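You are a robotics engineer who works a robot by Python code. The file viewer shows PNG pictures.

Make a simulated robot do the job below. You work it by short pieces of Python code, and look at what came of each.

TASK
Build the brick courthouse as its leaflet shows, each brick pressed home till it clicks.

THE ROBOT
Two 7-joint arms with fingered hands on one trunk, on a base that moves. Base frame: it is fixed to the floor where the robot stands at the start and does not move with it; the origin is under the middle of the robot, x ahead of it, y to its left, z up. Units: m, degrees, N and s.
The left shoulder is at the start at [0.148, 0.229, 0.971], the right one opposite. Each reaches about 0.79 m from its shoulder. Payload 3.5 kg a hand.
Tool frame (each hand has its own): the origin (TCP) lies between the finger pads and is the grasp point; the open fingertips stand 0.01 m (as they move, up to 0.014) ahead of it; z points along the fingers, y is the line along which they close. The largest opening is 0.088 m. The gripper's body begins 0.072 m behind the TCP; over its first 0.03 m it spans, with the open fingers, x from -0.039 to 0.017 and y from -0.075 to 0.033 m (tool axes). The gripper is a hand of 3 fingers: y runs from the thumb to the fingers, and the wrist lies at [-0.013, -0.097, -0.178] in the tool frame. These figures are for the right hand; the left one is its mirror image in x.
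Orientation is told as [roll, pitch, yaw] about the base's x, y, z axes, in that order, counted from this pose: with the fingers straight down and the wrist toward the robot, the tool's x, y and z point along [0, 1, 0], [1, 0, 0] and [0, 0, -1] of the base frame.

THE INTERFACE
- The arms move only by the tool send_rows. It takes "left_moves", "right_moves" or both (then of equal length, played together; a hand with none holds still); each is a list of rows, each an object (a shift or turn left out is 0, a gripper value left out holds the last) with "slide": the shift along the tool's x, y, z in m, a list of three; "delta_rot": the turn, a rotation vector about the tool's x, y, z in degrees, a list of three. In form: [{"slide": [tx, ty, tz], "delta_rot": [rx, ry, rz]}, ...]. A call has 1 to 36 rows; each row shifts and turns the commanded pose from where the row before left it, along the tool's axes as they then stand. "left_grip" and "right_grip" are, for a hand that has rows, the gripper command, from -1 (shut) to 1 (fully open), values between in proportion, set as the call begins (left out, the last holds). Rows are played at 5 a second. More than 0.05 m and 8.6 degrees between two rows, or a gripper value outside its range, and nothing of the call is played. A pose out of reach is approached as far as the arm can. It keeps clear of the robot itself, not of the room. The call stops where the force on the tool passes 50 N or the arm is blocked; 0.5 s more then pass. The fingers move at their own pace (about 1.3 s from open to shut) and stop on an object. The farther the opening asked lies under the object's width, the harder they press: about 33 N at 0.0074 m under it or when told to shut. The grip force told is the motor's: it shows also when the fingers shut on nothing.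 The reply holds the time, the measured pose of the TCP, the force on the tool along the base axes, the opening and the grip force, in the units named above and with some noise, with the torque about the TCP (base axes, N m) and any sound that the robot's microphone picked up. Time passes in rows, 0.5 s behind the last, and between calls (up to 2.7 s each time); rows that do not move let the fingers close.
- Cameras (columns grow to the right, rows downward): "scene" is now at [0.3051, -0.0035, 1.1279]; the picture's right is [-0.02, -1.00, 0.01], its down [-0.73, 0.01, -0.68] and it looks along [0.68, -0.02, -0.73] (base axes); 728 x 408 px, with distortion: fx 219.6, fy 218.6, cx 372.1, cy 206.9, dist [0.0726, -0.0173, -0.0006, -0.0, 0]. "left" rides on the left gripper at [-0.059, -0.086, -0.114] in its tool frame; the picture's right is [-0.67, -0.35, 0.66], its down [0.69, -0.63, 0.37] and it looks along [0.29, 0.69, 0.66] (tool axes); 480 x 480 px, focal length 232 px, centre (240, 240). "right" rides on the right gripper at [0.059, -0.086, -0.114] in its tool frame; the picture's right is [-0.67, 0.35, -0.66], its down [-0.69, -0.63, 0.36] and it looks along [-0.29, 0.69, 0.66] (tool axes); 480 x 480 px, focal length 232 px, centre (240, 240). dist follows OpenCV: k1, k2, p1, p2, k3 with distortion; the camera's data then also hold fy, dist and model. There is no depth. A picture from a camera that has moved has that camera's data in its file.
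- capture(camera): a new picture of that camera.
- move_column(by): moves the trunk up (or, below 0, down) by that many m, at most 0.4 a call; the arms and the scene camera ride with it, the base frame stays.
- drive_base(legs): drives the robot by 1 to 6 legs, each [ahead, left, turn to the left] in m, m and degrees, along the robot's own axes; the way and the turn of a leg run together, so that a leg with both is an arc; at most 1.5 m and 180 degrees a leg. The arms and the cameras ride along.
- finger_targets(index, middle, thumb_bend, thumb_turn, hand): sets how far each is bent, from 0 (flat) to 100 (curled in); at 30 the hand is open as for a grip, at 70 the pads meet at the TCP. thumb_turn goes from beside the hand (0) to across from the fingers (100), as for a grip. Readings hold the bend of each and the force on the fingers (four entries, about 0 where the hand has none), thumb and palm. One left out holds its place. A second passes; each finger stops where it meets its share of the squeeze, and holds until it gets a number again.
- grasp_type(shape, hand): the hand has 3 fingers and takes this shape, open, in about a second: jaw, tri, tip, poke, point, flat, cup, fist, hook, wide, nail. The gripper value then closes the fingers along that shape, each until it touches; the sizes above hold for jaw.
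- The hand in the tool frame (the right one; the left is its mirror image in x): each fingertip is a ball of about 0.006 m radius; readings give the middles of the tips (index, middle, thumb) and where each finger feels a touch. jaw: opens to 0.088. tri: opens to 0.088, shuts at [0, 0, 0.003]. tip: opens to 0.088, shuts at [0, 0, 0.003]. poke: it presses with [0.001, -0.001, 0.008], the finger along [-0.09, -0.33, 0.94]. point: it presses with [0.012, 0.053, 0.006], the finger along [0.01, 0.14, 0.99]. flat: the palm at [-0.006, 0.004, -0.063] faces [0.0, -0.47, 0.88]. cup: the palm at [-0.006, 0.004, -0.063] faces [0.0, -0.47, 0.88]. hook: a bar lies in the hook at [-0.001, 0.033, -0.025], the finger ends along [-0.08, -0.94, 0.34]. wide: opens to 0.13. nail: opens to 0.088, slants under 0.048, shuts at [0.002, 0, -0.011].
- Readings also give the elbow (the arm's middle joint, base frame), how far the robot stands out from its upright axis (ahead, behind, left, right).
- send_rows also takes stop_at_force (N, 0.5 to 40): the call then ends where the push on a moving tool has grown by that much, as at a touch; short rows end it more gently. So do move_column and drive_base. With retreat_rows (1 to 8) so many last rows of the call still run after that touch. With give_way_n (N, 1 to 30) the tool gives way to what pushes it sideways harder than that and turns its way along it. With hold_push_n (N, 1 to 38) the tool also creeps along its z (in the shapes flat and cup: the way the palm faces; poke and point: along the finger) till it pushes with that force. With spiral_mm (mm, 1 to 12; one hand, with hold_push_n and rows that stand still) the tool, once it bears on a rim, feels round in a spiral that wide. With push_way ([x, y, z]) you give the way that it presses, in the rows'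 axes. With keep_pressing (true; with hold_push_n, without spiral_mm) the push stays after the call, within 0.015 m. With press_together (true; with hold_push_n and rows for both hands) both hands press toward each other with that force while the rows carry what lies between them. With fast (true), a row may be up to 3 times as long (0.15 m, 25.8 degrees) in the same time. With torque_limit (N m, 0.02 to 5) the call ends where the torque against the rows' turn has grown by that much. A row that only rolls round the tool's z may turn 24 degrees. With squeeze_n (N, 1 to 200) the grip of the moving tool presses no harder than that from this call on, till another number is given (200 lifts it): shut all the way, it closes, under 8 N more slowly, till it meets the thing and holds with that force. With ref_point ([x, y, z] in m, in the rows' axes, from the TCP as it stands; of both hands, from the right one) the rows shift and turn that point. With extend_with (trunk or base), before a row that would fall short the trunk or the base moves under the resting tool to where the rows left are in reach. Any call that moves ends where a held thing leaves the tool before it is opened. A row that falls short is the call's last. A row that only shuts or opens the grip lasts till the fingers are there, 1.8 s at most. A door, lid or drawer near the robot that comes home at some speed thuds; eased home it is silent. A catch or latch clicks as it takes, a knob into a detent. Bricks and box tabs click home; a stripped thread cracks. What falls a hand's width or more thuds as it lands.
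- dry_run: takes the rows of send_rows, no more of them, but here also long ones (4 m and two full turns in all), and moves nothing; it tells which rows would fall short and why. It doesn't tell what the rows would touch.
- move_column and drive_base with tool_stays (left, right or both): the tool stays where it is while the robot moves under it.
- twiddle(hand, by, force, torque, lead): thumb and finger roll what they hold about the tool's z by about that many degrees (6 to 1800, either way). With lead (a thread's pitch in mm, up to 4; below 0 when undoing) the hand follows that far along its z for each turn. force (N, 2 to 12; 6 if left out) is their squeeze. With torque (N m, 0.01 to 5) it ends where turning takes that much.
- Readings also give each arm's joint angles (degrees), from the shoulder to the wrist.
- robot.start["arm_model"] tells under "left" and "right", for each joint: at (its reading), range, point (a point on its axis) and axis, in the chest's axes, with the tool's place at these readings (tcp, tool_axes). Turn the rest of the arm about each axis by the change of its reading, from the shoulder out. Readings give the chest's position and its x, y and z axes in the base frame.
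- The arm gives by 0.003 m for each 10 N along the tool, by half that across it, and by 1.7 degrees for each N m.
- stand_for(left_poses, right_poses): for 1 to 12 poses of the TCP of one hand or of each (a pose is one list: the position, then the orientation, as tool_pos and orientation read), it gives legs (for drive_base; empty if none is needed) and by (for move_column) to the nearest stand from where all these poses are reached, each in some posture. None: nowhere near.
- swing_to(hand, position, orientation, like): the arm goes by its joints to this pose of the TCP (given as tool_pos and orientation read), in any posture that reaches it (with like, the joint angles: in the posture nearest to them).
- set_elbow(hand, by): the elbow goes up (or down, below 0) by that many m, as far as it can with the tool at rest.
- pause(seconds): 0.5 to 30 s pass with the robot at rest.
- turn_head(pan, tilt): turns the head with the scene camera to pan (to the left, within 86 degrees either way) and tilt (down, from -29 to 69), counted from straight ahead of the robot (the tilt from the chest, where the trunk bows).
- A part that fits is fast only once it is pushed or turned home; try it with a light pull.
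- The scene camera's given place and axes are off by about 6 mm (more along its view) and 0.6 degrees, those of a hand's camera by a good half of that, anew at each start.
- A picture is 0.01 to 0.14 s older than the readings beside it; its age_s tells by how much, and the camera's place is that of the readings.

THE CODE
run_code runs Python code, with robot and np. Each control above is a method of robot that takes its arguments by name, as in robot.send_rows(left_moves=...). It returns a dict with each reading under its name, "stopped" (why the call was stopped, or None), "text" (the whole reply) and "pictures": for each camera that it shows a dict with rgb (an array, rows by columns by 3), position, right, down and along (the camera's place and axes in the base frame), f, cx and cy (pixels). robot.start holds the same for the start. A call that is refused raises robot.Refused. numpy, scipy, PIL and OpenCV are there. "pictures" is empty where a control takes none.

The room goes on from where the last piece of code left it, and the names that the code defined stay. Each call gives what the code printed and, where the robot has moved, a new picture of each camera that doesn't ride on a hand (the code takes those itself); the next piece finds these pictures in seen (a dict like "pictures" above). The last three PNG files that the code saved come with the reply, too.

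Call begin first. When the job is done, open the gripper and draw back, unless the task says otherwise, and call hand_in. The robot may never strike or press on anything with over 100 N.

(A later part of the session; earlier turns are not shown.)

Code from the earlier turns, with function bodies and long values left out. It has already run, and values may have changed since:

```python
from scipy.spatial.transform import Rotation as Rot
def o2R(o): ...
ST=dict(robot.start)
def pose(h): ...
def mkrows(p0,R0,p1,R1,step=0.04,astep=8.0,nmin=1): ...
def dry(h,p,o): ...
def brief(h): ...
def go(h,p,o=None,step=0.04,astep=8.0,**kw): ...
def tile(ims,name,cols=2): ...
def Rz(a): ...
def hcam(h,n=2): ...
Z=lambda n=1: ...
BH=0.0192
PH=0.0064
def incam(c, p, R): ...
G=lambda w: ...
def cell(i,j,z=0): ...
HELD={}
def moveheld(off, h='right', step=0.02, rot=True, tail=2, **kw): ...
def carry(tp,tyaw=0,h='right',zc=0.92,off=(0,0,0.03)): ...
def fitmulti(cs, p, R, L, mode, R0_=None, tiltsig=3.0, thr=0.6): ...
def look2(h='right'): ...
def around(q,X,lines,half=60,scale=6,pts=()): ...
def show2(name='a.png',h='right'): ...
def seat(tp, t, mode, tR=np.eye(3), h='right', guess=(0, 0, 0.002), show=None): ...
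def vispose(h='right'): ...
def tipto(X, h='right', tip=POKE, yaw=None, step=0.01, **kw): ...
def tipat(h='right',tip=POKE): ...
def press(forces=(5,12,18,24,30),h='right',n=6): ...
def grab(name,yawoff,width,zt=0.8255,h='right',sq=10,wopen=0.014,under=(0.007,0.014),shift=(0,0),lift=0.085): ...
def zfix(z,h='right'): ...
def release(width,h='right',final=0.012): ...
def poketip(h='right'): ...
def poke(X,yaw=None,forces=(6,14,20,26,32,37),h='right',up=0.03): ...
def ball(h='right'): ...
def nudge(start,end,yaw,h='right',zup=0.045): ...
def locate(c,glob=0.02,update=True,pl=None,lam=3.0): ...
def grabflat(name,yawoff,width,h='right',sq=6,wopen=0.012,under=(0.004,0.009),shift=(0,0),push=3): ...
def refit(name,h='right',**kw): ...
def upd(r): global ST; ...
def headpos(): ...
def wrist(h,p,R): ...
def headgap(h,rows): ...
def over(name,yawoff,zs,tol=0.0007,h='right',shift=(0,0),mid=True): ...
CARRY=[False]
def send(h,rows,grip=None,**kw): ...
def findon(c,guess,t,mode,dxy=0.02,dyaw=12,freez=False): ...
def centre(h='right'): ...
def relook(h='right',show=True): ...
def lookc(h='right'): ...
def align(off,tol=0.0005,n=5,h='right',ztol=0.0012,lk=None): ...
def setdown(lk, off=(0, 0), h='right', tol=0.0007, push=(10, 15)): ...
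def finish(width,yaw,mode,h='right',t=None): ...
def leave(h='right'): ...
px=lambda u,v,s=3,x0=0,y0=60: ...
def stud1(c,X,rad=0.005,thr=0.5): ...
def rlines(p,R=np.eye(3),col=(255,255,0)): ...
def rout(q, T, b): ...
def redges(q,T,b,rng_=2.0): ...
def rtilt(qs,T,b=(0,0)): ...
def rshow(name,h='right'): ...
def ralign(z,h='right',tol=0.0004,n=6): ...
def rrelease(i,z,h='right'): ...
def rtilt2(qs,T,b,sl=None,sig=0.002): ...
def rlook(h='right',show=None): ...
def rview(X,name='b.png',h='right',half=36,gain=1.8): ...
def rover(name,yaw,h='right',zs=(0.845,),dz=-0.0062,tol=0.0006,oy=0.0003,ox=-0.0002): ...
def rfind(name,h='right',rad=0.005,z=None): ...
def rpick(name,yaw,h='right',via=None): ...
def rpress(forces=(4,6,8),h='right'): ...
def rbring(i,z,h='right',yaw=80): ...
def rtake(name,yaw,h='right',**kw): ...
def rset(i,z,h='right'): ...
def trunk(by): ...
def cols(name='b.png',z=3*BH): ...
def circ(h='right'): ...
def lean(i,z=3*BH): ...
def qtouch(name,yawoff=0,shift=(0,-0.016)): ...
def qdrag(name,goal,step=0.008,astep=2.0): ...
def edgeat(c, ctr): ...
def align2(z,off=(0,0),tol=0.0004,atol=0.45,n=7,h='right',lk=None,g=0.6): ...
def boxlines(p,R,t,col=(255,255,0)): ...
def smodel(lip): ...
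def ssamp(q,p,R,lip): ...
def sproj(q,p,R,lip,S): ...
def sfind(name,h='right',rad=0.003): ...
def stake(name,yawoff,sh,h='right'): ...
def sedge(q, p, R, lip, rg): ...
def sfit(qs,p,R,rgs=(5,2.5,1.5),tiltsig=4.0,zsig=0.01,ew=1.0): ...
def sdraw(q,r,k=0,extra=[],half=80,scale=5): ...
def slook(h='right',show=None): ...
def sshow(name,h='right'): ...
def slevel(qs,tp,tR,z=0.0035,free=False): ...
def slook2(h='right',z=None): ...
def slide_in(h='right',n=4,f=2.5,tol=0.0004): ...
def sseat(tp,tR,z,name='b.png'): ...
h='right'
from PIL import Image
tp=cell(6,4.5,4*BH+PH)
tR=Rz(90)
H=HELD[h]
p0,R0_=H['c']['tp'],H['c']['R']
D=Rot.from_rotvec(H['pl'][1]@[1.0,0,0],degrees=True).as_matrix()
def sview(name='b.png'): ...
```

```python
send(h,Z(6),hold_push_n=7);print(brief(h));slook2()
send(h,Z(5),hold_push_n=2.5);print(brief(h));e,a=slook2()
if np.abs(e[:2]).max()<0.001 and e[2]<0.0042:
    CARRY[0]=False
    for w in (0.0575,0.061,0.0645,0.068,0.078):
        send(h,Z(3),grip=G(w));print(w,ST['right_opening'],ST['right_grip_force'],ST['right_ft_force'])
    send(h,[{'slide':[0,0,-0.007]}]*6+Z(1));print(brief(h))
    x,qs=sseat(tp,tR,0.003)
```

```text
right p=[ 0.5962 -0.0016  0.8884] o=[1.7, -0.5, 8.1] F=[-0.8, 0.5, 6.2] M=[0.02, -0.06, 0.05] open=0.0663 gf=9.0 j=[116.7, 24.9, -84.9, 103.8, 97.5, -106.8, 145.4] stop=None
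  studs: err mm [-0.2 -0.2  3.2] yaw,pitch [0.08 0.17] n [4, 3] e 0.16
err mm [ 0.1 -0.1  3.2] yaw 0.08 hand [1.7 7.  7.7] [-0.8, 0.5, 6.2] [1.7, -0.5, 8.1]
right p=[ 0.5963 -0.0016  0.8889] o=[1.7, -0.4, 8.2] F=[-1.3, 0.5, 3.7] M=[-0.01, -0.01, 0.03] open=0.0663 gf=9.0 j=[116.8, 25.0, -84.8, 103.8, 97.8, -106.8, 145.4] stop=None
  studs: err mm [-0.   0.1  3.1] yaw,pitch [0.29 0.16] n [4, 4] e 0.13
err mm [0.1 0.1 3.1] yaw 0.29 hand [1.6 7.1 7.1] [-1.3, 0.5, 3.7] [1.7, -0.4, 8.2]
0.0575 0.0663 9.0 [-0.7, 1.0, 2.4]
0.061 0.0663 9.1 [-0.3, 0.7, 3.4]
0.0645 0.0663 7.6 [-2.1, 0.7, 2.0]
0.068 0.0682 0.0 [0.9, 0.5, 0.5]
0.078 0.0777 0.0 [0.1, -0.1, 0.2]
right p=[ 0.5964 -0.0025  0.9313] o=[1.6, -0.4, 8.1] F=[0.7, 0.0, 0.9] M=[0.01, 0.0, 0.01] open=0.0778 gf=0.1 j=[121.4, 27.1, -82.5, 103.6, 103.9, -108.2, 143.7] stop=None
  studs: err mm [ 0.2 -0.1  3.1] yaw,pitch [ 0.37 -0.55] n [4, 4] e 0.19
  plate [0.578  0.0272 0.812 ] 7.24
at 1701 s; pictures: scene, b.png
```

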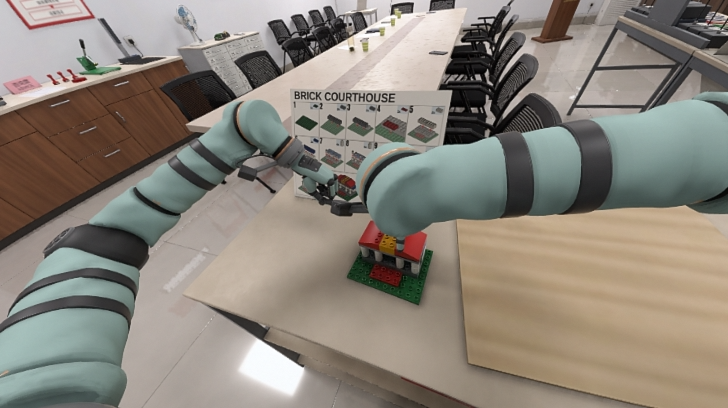

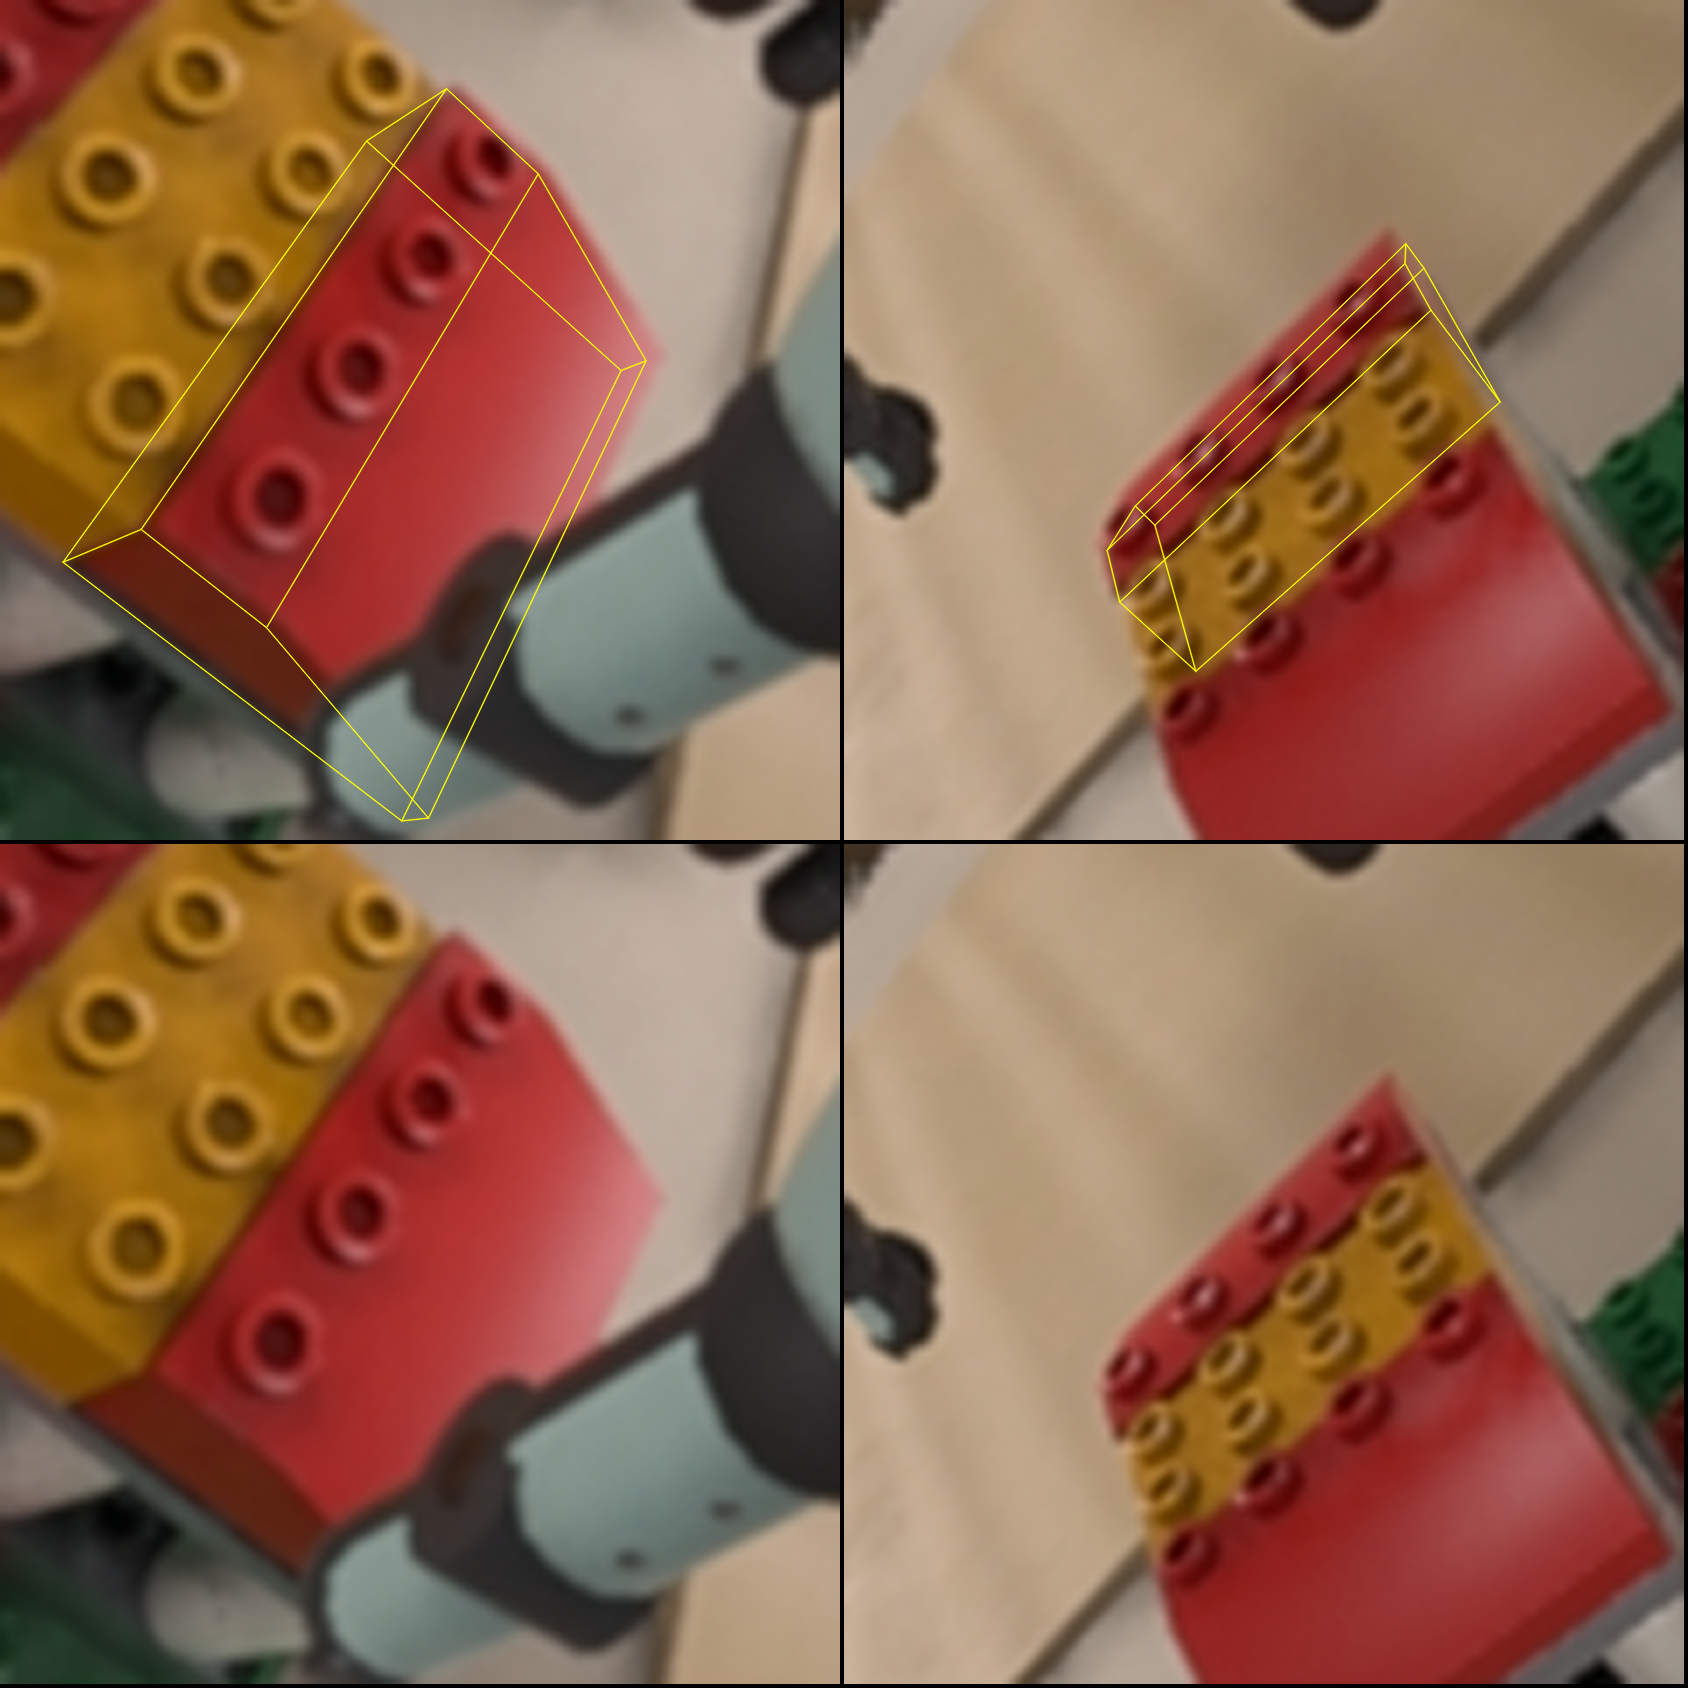

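```python
upd(robot.grasp_type(shape='poke',hand=h))
X=cell(7.15,4.5,4*BH+PH-0.0035)
tipto(X+[0,0,0.02],h,poketip(),yaw=5,step=0.02);print(brief(h))
ok=poke(X,yaw=5,forces=(6,14,20,26,32,37))
x,qs=sseat(tp,tR,0.001)
```

```text
right p=[ 0.5942 -0.0143  0.9191] o=[-0.2, 0.5, 12.1] F=[-0.8, -0.3, 1.0] M=[0.0, 0.0, -0.01] open=0.0001 gf=0.1 j=[119.4, 29.1, -82.4, 106.8, 102.3, -107.4, 139.8] stop=None
over [-0.3 -0.1  3.9]
6 [0.5984, -0.0158, 0.8965] [1.2, -1.0, 4.5] [4.1, 0.1, 0.1, 0.1, 0.0, 0.0] [[0.0041, 0.0011, 0.0083], None, None]
14 [0.5995, -0.0146, 0.8966] [0.5, -3.0, 13.1] [14.1, 0.1, 0.0, 0.0, 0.1, 0.0] [[0.0037, 0.0015, 0.0083], None, None]
20 [0.5993, -0.0146, 0.8964] [0.7, -2.9, 20.2] [19.8, 0.0, 0.1, 0.1, 0.0, 0.0] [[0.004, 0.002, 0.009], None, None]
26 [0.597, -0.0152, 0.8958] [-2.1, -4.7, 26.3] [26.1, 0.1, 0.0, 0.0, 0.0, 0.0] [[0.0037, 0.0048, 0.0089], None, None]
   >> heard: click
32 [0.5968, -0.0165, 0.8946] [-2.9, -3.5, 32.1] [31.6, 0.0, 0.0, 0.0, 0.1, 0.1] [[0.0037, 0.0042, 0.0081], None, None]
click [-3.  -1.2 -5.1]
  studs: err mm [-0.  -0.2  0. ] yaw,pitch [ 0.2  -0.51] n [4, 4] e 0.15
  plate [0.5808 0.0305 0.8099] 7.52
at 1715 s; pictures: scene, b.png
```

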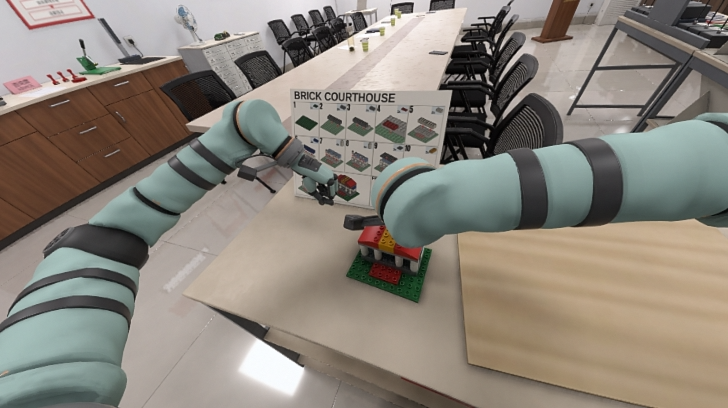

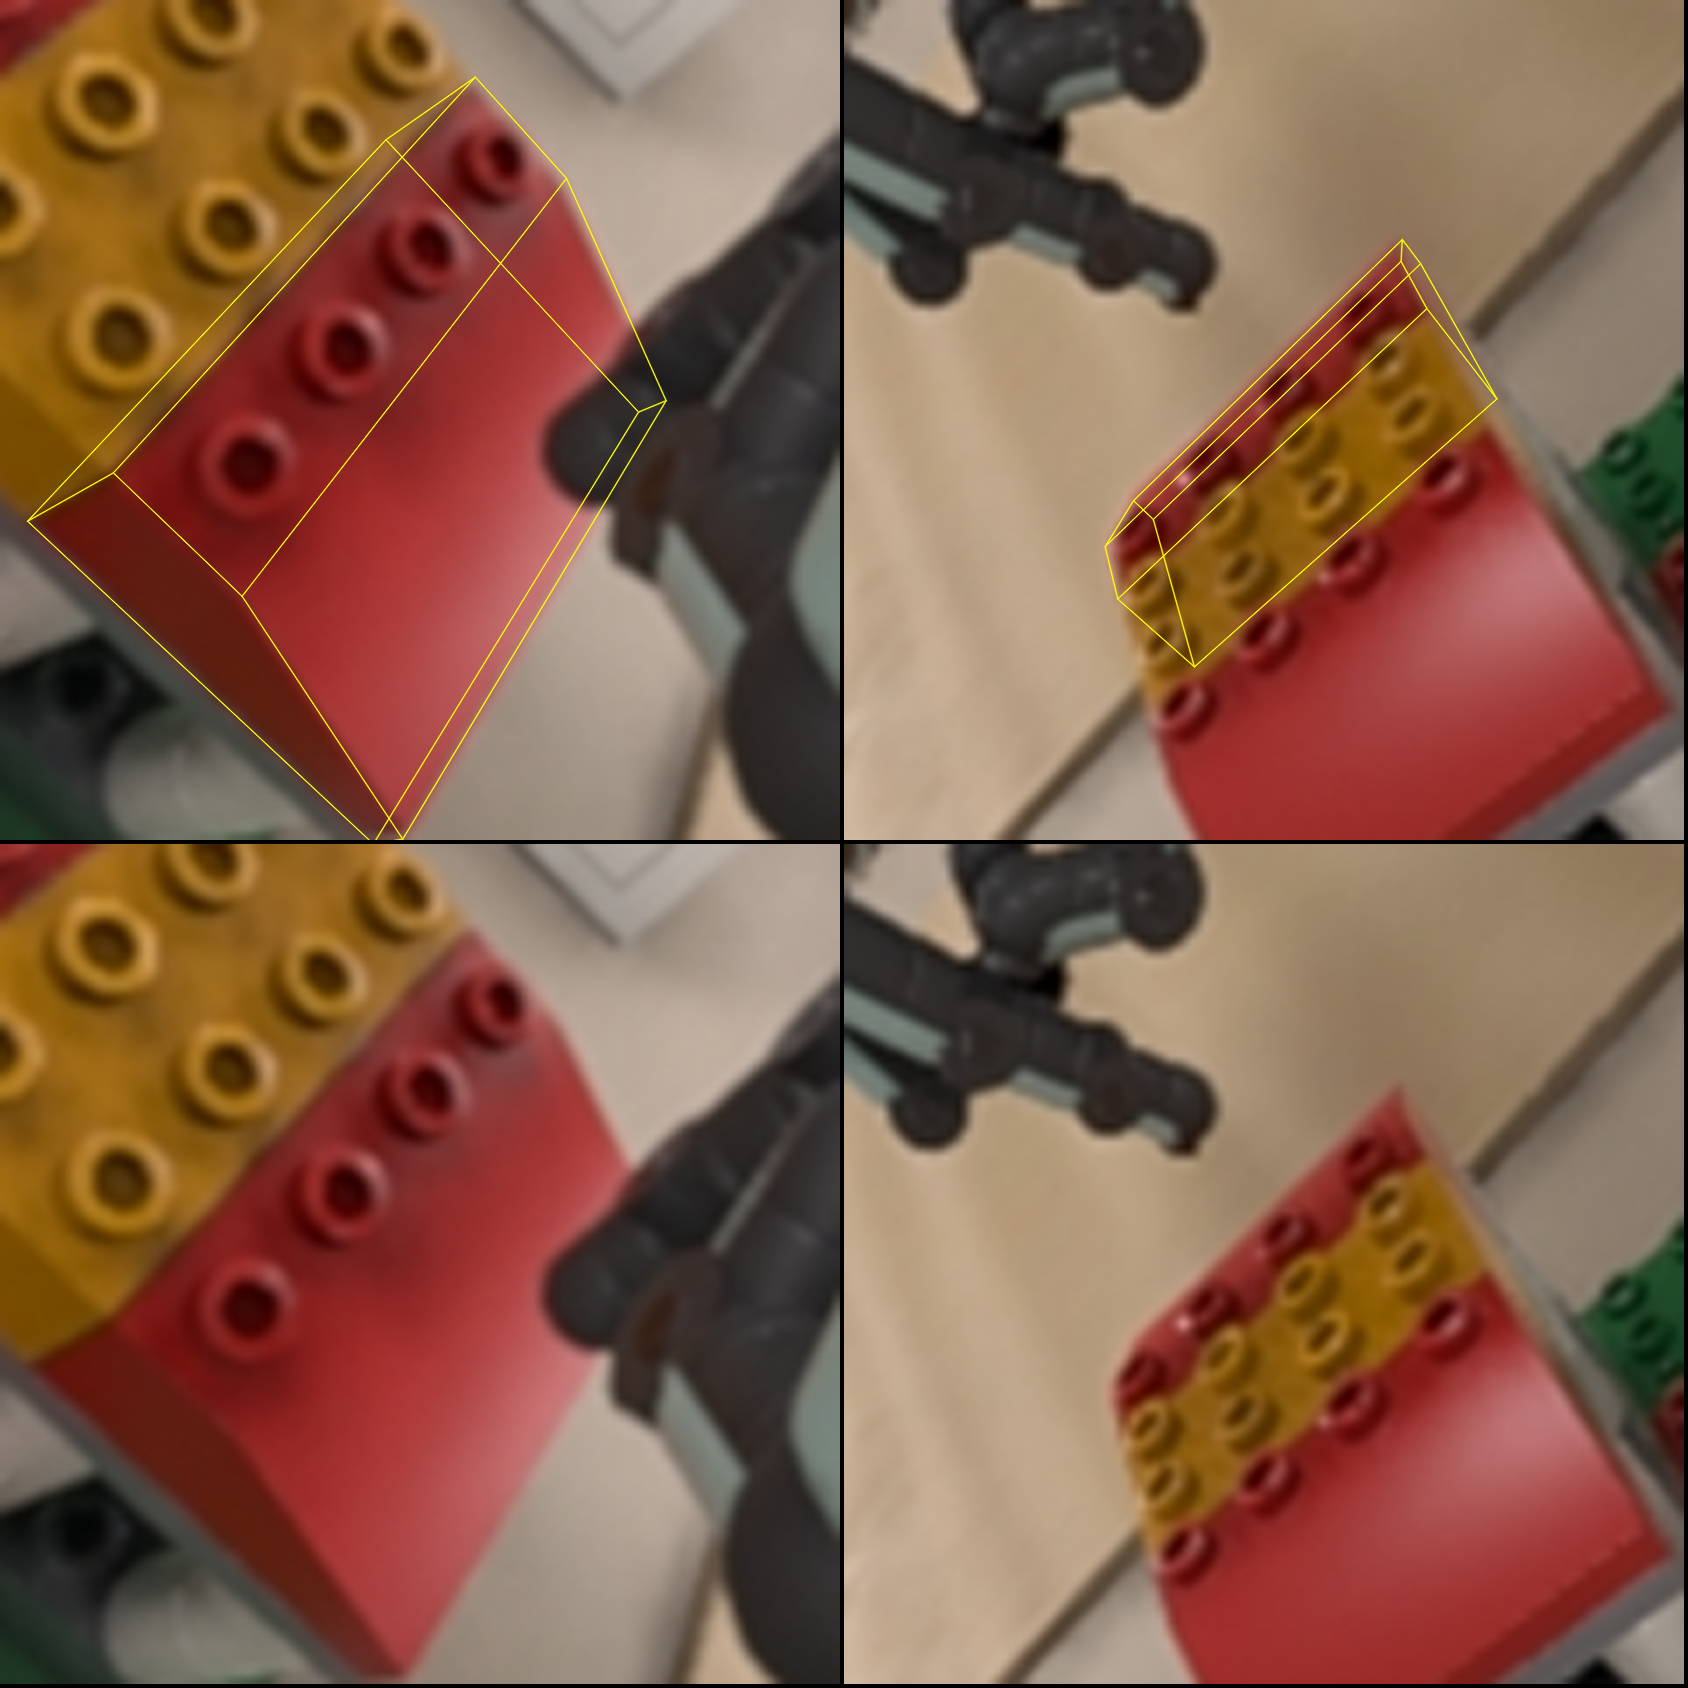

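```python
p0,_=pose(h);go(h,[p0[0],p0[1],0.96],step=0.02)
print(dry(h,[0.62,-0.12,0.90],[0,0,55]))
go(h,[0.62,-0.12,0.96],[0,0,55],step=0.03);go(h,[0.62,-0.12,0.90],step=0.02);send(h,Z(2));print(brief(h))
c=hcam(h,3);cl=hcam('left',3)
Image.fromarray(c['rgb']).resize((1200,1200),Image.LANCZOS).save('a.png')
Image.fromarray(cl['rgb']).resize((1200,1200),Image.LANCZOS).save('b.png')
```

```text
every row is in reach
right fingertips at the last pose, as now bent (base frame): [[0.618, -0.118, 0.897], [0.624, -0.125, 0.94], [0.614, -0.118, 0.935]]
right p=[ 0.6198 -0.1194  0.8987] o=[0.1, -0.2, 54.9] F=[0.0, -0.4, 0.4] M=[0.0, 0.01, -0.01] open=0.0001 gf=0.1 j=[90.0, 55.6, -61.8, 124.1, 88.0, -82.3, 72.6] stop=None
at 1720 s; pictures: scene, a.png, b.png
```

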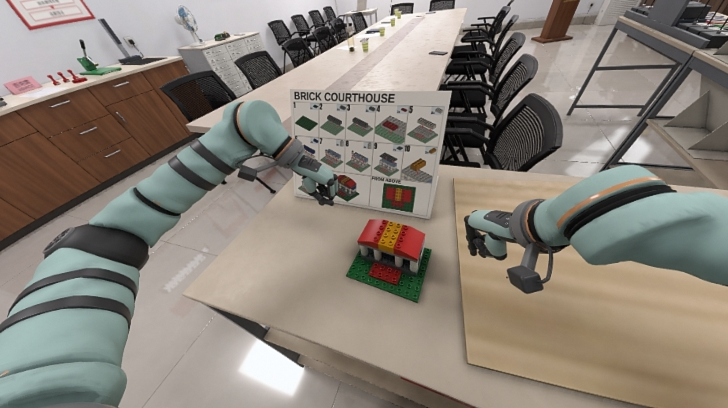

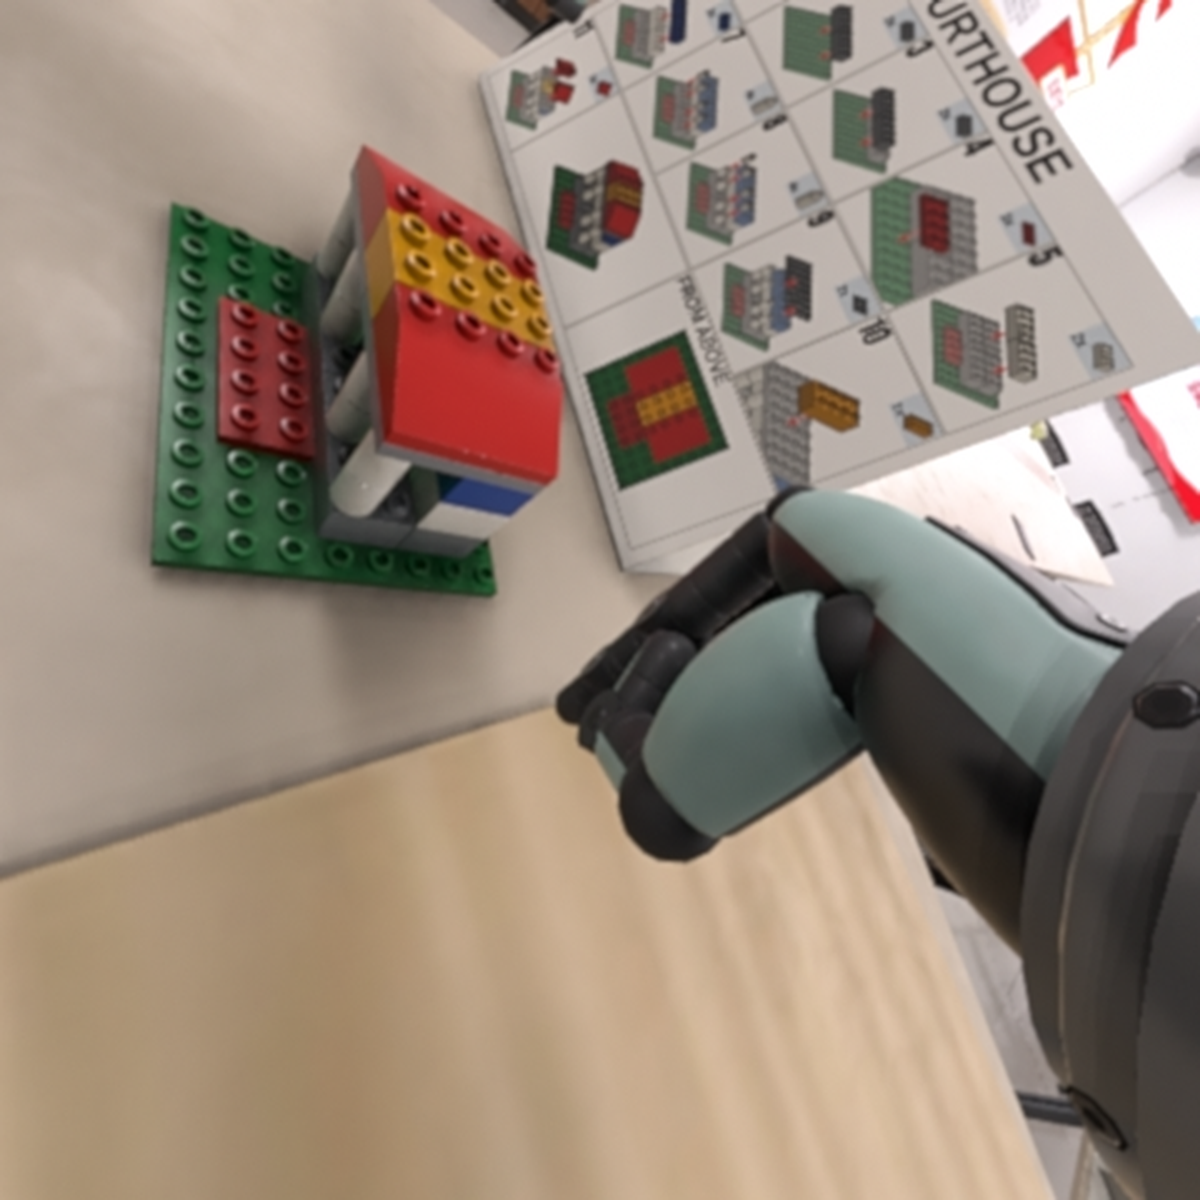

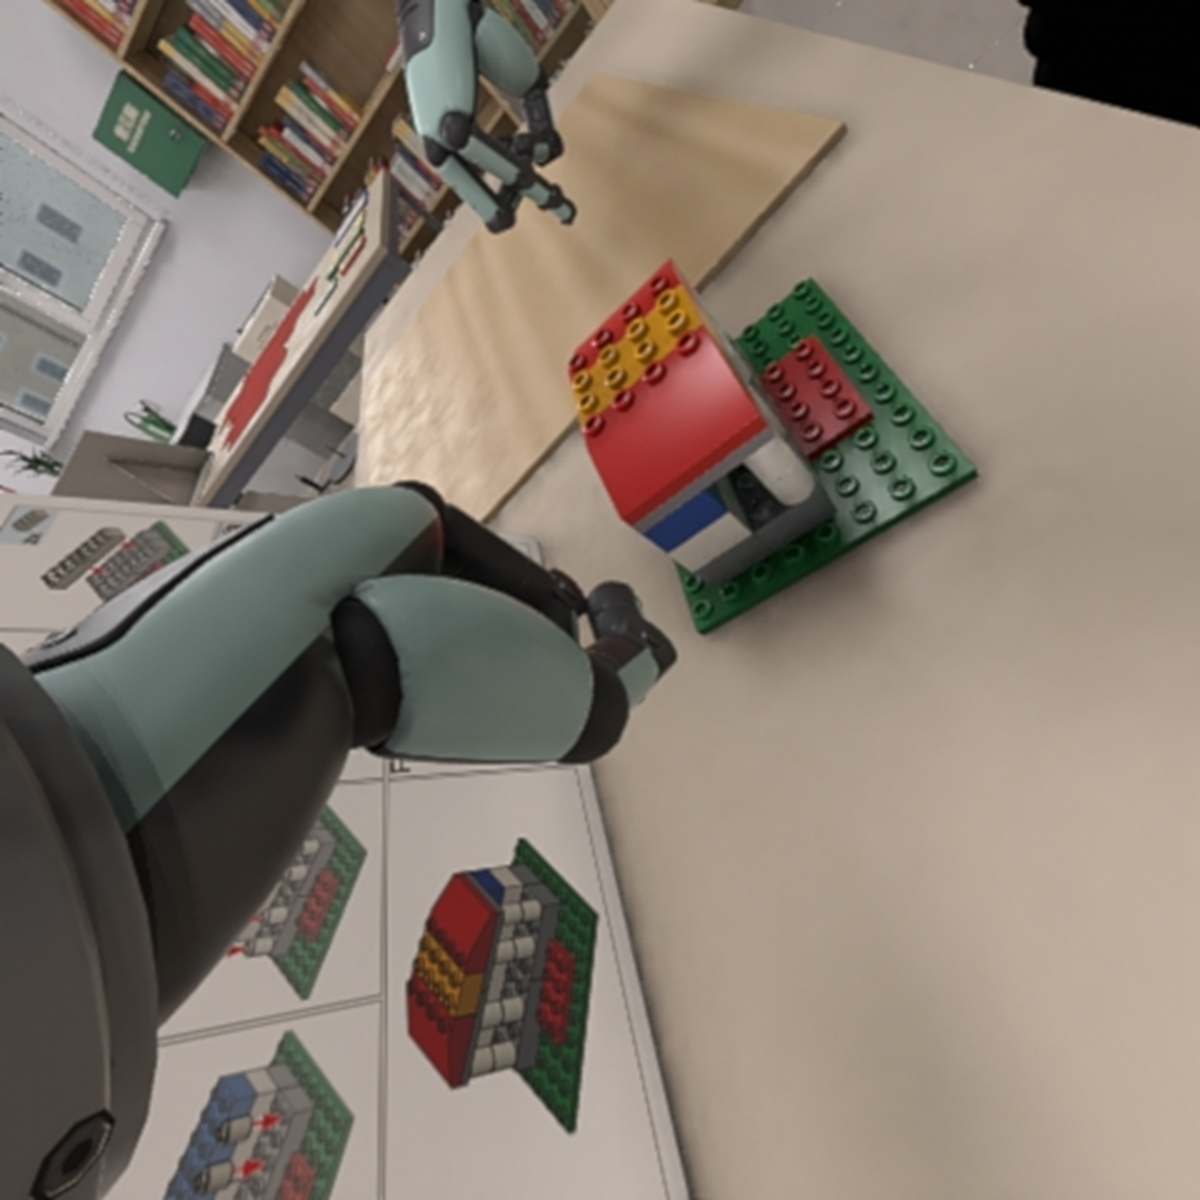

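```python
go(h,[0.70,-0.25,0.98],[0,0,45],step=0.03);print(brief(h))
print(dry('left',[0.52,0.19,0.93],[0,0,-45]))
go('left',[0.52,0.19,0.93],[0,0,-45],step=0.025);print(brief('left'))
for P,o in (([0.495,0.06,0.86],[0,-15,-25]),([0.495,0.06,0.86],[0,0,-25]),([0.49,0.07,0.86],[0,-25,-30])):
    R=o2R(o);print(P,o,'cam',(np.array(P)+R@[-0.059,-0.086,-0.114]).round(3),'along',(R@[0.29,0.69,0.66]).round(2),'wrist',(np.array(P)+R@[0.013,-0.097,-0.178]).round(3));print(dry('left',P,o))
```

```text
right p=[ 0.7006 -0.2508  0.9825] o=[-0.5, 0.0, 45.4] F=[0.0, -0.3, 0.7] M=[0.0, 0.03, -0.03] open=0.0001 gf=0.1 j=[90.2, 78.8, -52.6, 117.4, 108.3, -80.7, 53.8] stop=None
every row is in reach
left fingertips at the last pose, as now bent (base frame): [[0.512, 0.19, 0.978], [0.521, 0.2, 0.978], [0.518, 0.169, 0.946]]
left p=[0.5187 0.189  0.9291] o=[0.1, 0.4, -45.1] F=[0.7, 0.6, 0.2] M=[0.02, 0.01, -0.01] open=0.0 gf=0.0 j=[28.4, 83.8, 5.4, 120.7, -101.2, 86.9, 137.0] stop=None
[0.495, 0.06, 0.86] [0, -15, -25] cam [0.368 0.054 0.948] along [ 0.88 -0.09 -0.46] wrist [0.374 0.131 1.007]
left hand would fall short: row 3, 4 (row 3: joint 4, 7 at its end (1 is at the shoulder); short by 0.005 m and 1.0 degrees; the last pose is in reach with the trunk moved by 0.05 m; with extend_with the robot looks for a place from which the rows are in reach)
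left fingertips at the last pose, as now bent (base frame): [[0.478, 0.064, 0.905], [0.482, 0.077, 0.905], [0.498, 0.043, 0.881]]
[0.495, 0.06, 0.86] [0, 0, -25] cam [0.392 0.043 0.974] along [ 0.75 -0.03 -0.66] wrist [0.413 0.113 1.038]
left hand would fall short: row 4 (row 4: joint 4, 7 at its end (1 is at the shoulder); short by 0.02 m and 3.0 degrees; another posture of the arm reaches the last pose; with extend_with the robot looks for a place from which the rows are in reach)
left fingertips at the last pose, as now bent (base frame): [[0.489, 0.059, 0.909], [0.493, 0.071, 0.909], [0.502, 0.041, 0.878]]
[0.49, 0.07, 0.86] [0, -25, -30] cam [0.351 0.082 0.927] along [ 0.93 -0.2  -0.31] wrist [0.355 0.163 0.98 ]
left hand would fall short: row 4 (row 4: joint 4, 7 at its end (1 is at the shoulder); short by 0.034 m and 7.0 degrees; the last pose is in reach with the trunk moved by 0.05 m; with extend_with the robot looks for a place from which the rows are in reach)
left fingertips at the last pose, as now bent (base frame): [[0.466, 0.08, 0.902], [0.472, 0.091, 0.901], [0.488, 0.055, 0.882]]
at 1723 s; pictures: scene
```

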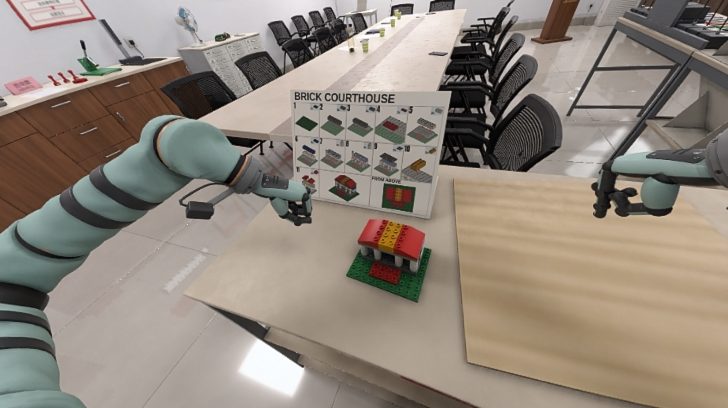

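```python
best=None
for P,o in (([0.53,0.15,0.865],[0,-22,-38]),([0.53,0.16,0.87],[0,-15,-42]),([0.54,0.17,0.87],[0,-10,-45])):
    R=o2R(o);t=dry('left',P,o);t=t if isinstance(t,str) else str(t)
    print(P,o,'cam',(np.array(P)+R@[-0.059,-0.086,-0.114]).round(3),'along',(R@[0.29,0.69,0.66]).round(2),t[:150])
    if best is None and 'every' in t: best=(P,o)
print(best)
if best:
    go('left',best[0],best[1],step=0.015,astep=5);send('left',Z(2));print(brief('left'))
cl=hcam('left',4);pll=locate(cl,update=False);q=incam(cl,*pll[:2])
Image.fromarray(cl['rgb']).resize((1200,1200),Image.LANCZOS).save('a.png')
tile([around(q,cell(4.5,3.5,0.04),[],95,8)],'b.png')
print(pll[0],np.degrees(np.arctan2(pll[1][1,0],pll[1][0,0])))
```

```text
[0.53, 0.15, 0.865] [0, -22, -38] cam [0.397 0.179 0.938] along [ 0.88 -0.32 -0.35] every row is in reach
left fingertips at the last pose, as now bent (base frame): [[0.51, 0.162, 0.908], [0.517, 0.172, 0.908], [0.527, 0.134, 0.887]]
[0.53, 0.16, 0.87] [0, -15, -42] cam [0.407 0.191 0.958] along [ 0.82 -0.34 -0.46] every row is in reach
left fingertips at the last pose, as now bent (base frame): [[0.514, 0.169, 0.915], [0.522, 0.18, 0.915], [0.527, 0.143, 0.891]]
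[0.54, 0.17, 0.87] [0, -10, -45] cam [0.424 0.202 0.967] along [ 0.77 -0.36 -0.53] every row is in reach
left fingertips at the last pose, as now bent (base frame): [[0.528, 0.177, 0.917], [0.536, 0.187, 0.917], [0.538, 0.152, 0.89]]
([0.53, 0.15, 0.865], [0, -22, -38])
left p=[0.5291 0.152  0.8649] o=[-0.1, -22.0, -38.1] F=[0.1, -0.8, -0.5] M=[0.01, 0.0, -0.01] open=0.0 gf=0.1 j=[9.5, 61.0, 12.7, 129.2, -110.1, 65.2, 142.5] stop=None
[0.5796 0.0319 0.8095] 7.4221447444665065
at 1725 s; pictures: scene, a.png, b.png
```

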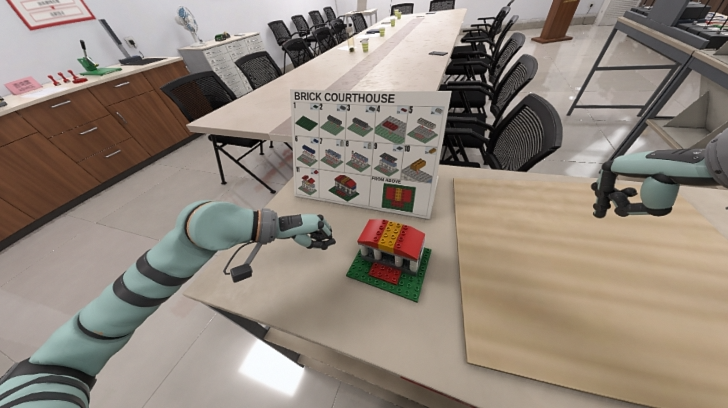

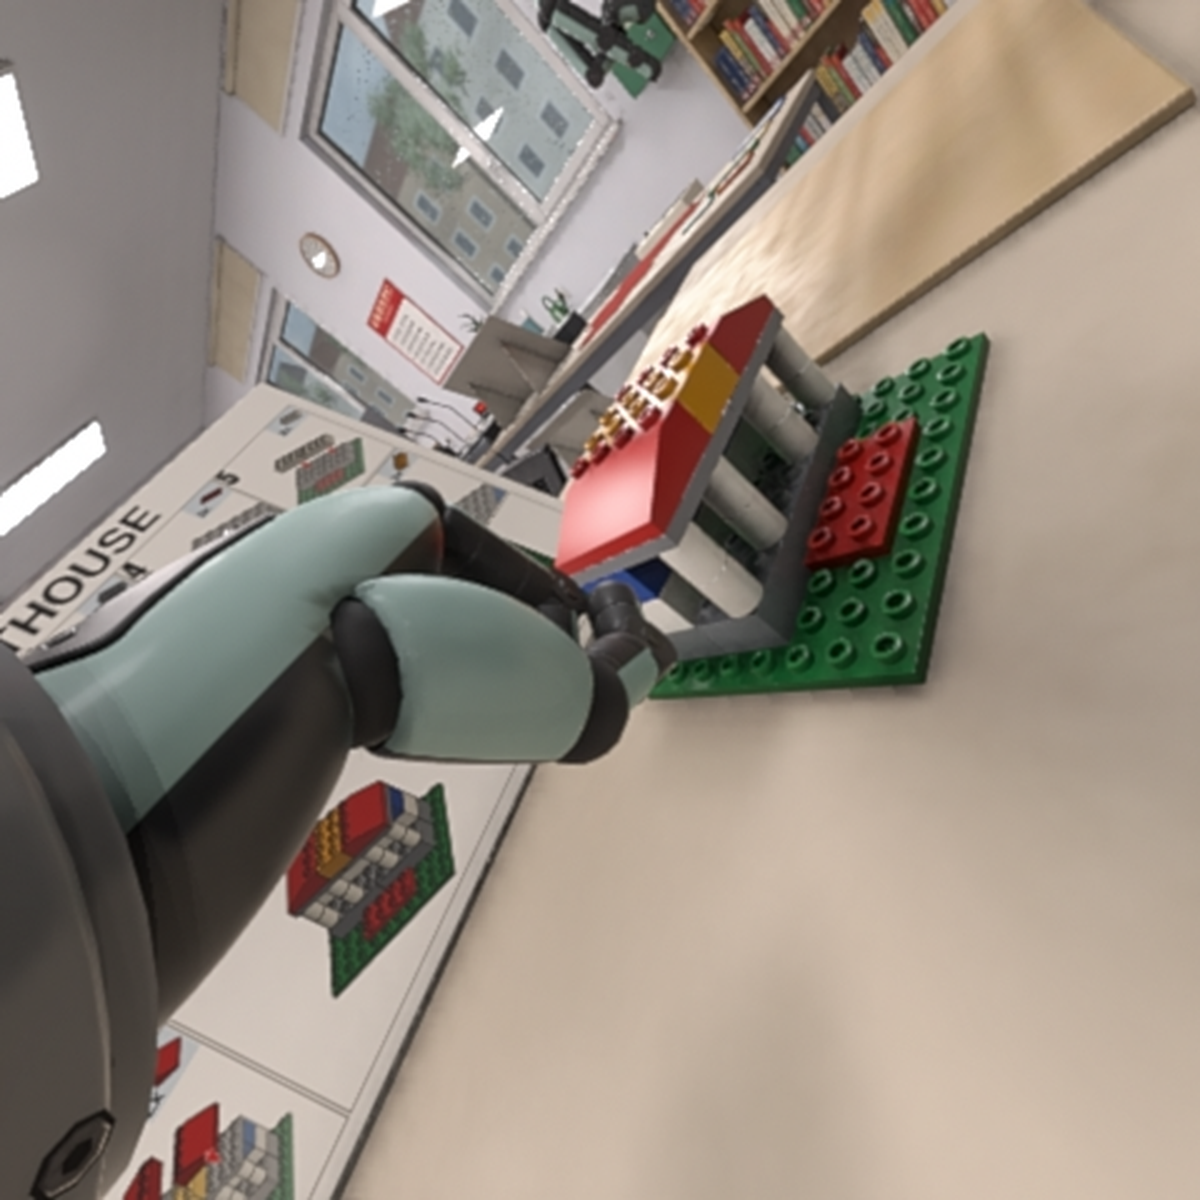

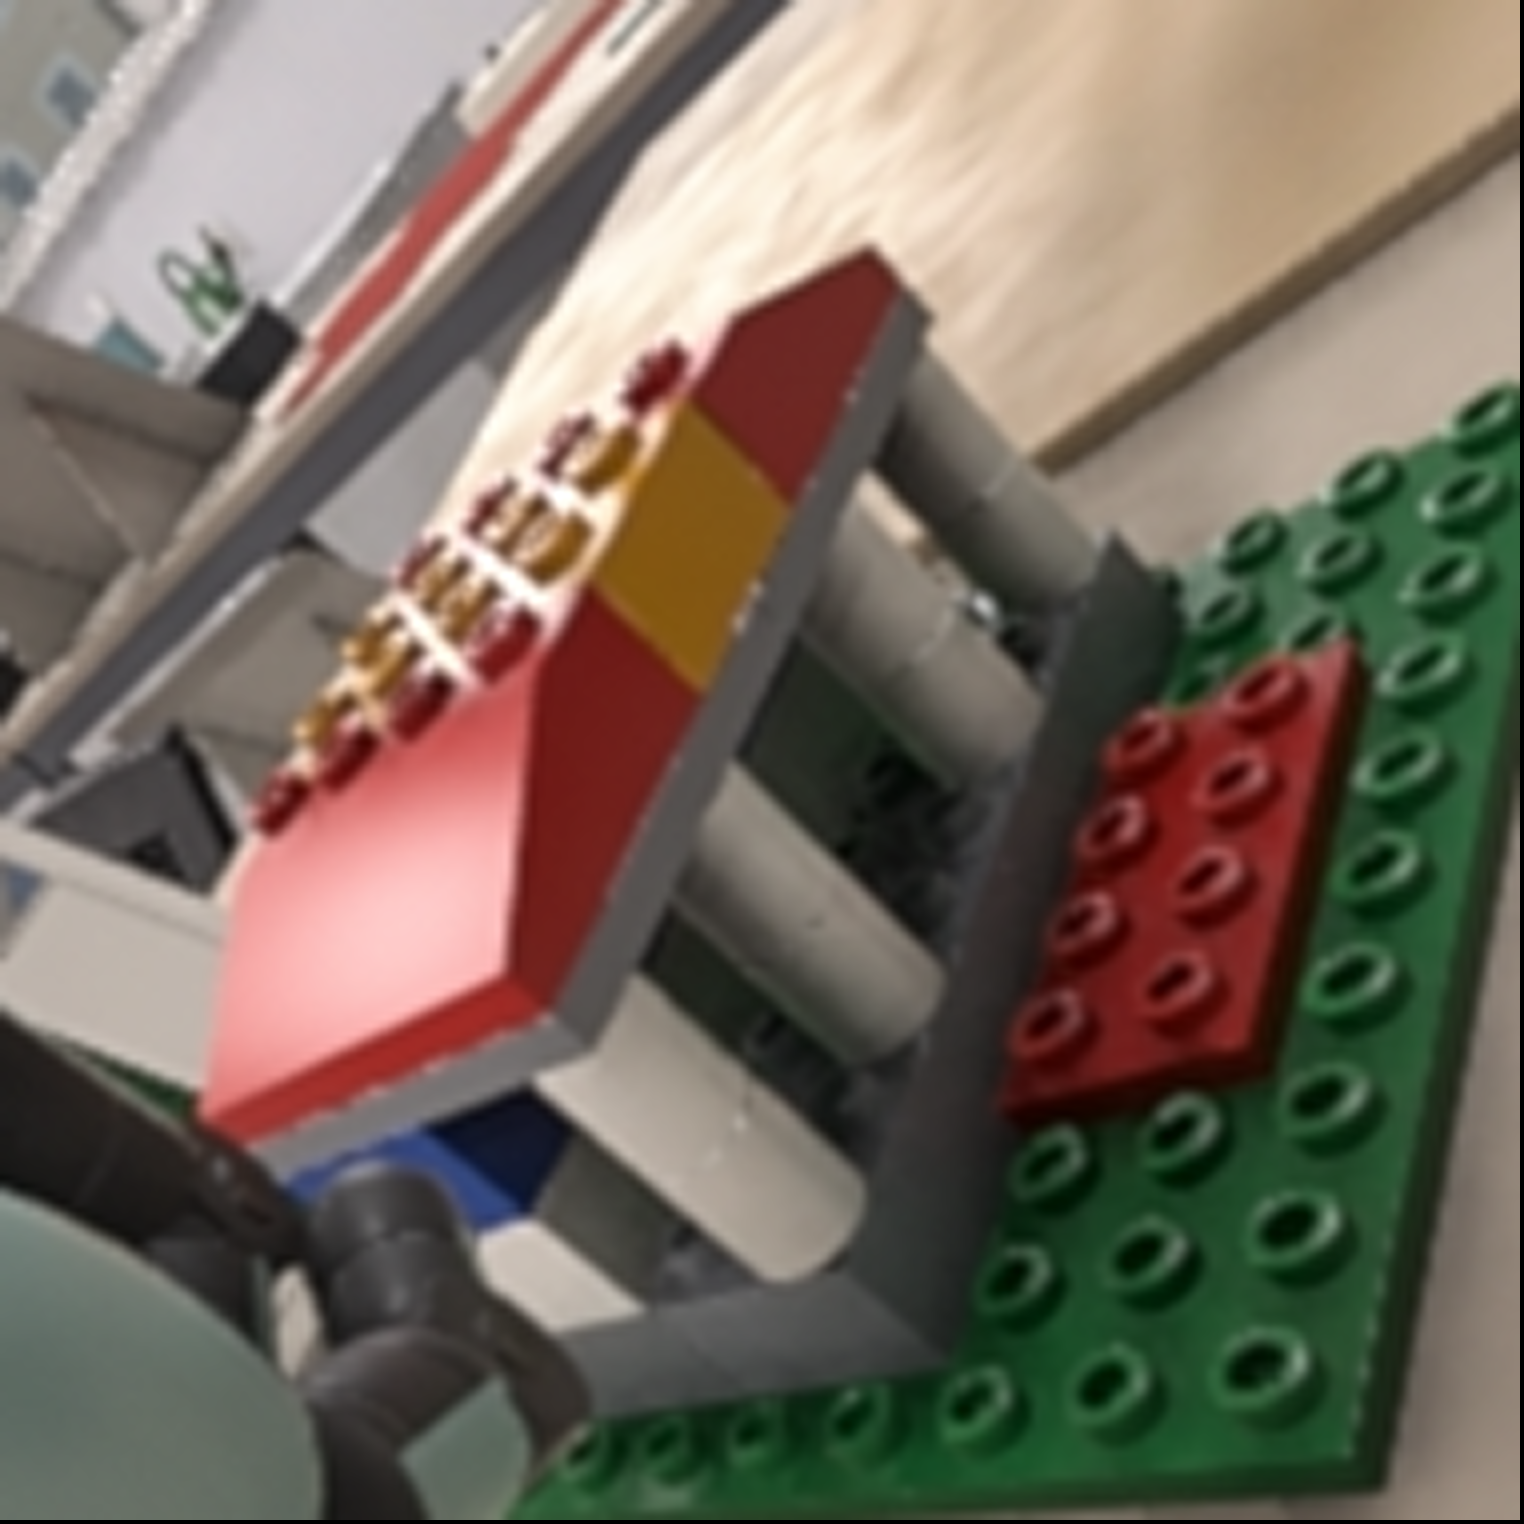

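```python
print(dry('left',[0.50,0.30,0.99],[0,0,-40]))
go('left',[0.52,0.22,0.95],[0,-5,-42],step=0.02,astep=6);go('left',[0.50,0.32,1.0],[0,0,-40],step=0.025);print(brief('left'))
print(dry('right',[0.70,-0.33,1.0],[0,0,40]))
go('right',[0.70,-0.33,1.0],[0,0,40],step=0.025)
for hh in('left','right'):
    upd(robot.grasp_type(shape='jaw',hand=hh));send(hh,Z(3),grip=1);print(brief(hh))
r=robot.pause(seconds=3);print(r['stopped'],[l for l in r['text'].split('\n') if 'heard' in l or 'sound' in l])
s=robot.capture(camera='scene')['pictures']['scene']['rgb']
Image.fromarray(s[80:320,270:470]).resize((1000,1200),Image.LANCZOS).save('a.png')
```

```text
every row is in reach
left fingertips at the last pose, as now bent (base frame): [[0.493, 0.299, 1.038], [0.501, 0.309, 1.039], [0.502, 0.278, 1.008]]
left p=[0.4992 0.3204 1.    ] o=[0.3, -0.1, -40.2] F=[-0.7, 0.8, 0.8] M=[0.01, 0.03, 0.0] open=0.0 gf=0.0 j=[14.9, 92.4, 24.5, 96.9, -93.3, 100.4, 112.4] stop=None
every row is in reach
right fingertips at the last pose, as now bent (base frame): [[0.699, -0.329, 0.998], [0.702, -0.338, 1.04], [0.695, -0.329, 1.035]]
left p=[0.5025 0.32   1.0001] o=[0.4, 0.0, -40.3] F=[-0.4, -0.2, 0.3] M=[0.01, -0.03, 0.03] open=0.0818 gf=0.0 j=[15.1, 92.5, 24.2, 97.0, -93.3, 100.2, 112.5] stop=None
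right p=[ 0.7007 -0.3289  0.9997] o=[0.1, -0.2, 39.9] F=[0.0, -0.3, -0.6] M=[-0.01, -0.01, -0.02] open=0.0809 gf=0.1 j=[84.9, 93.5, -48.4, 119.0, 115.5, -76.6, 46.0] stop=None
None []
at 1736 s; pictures: scene, a.png
```

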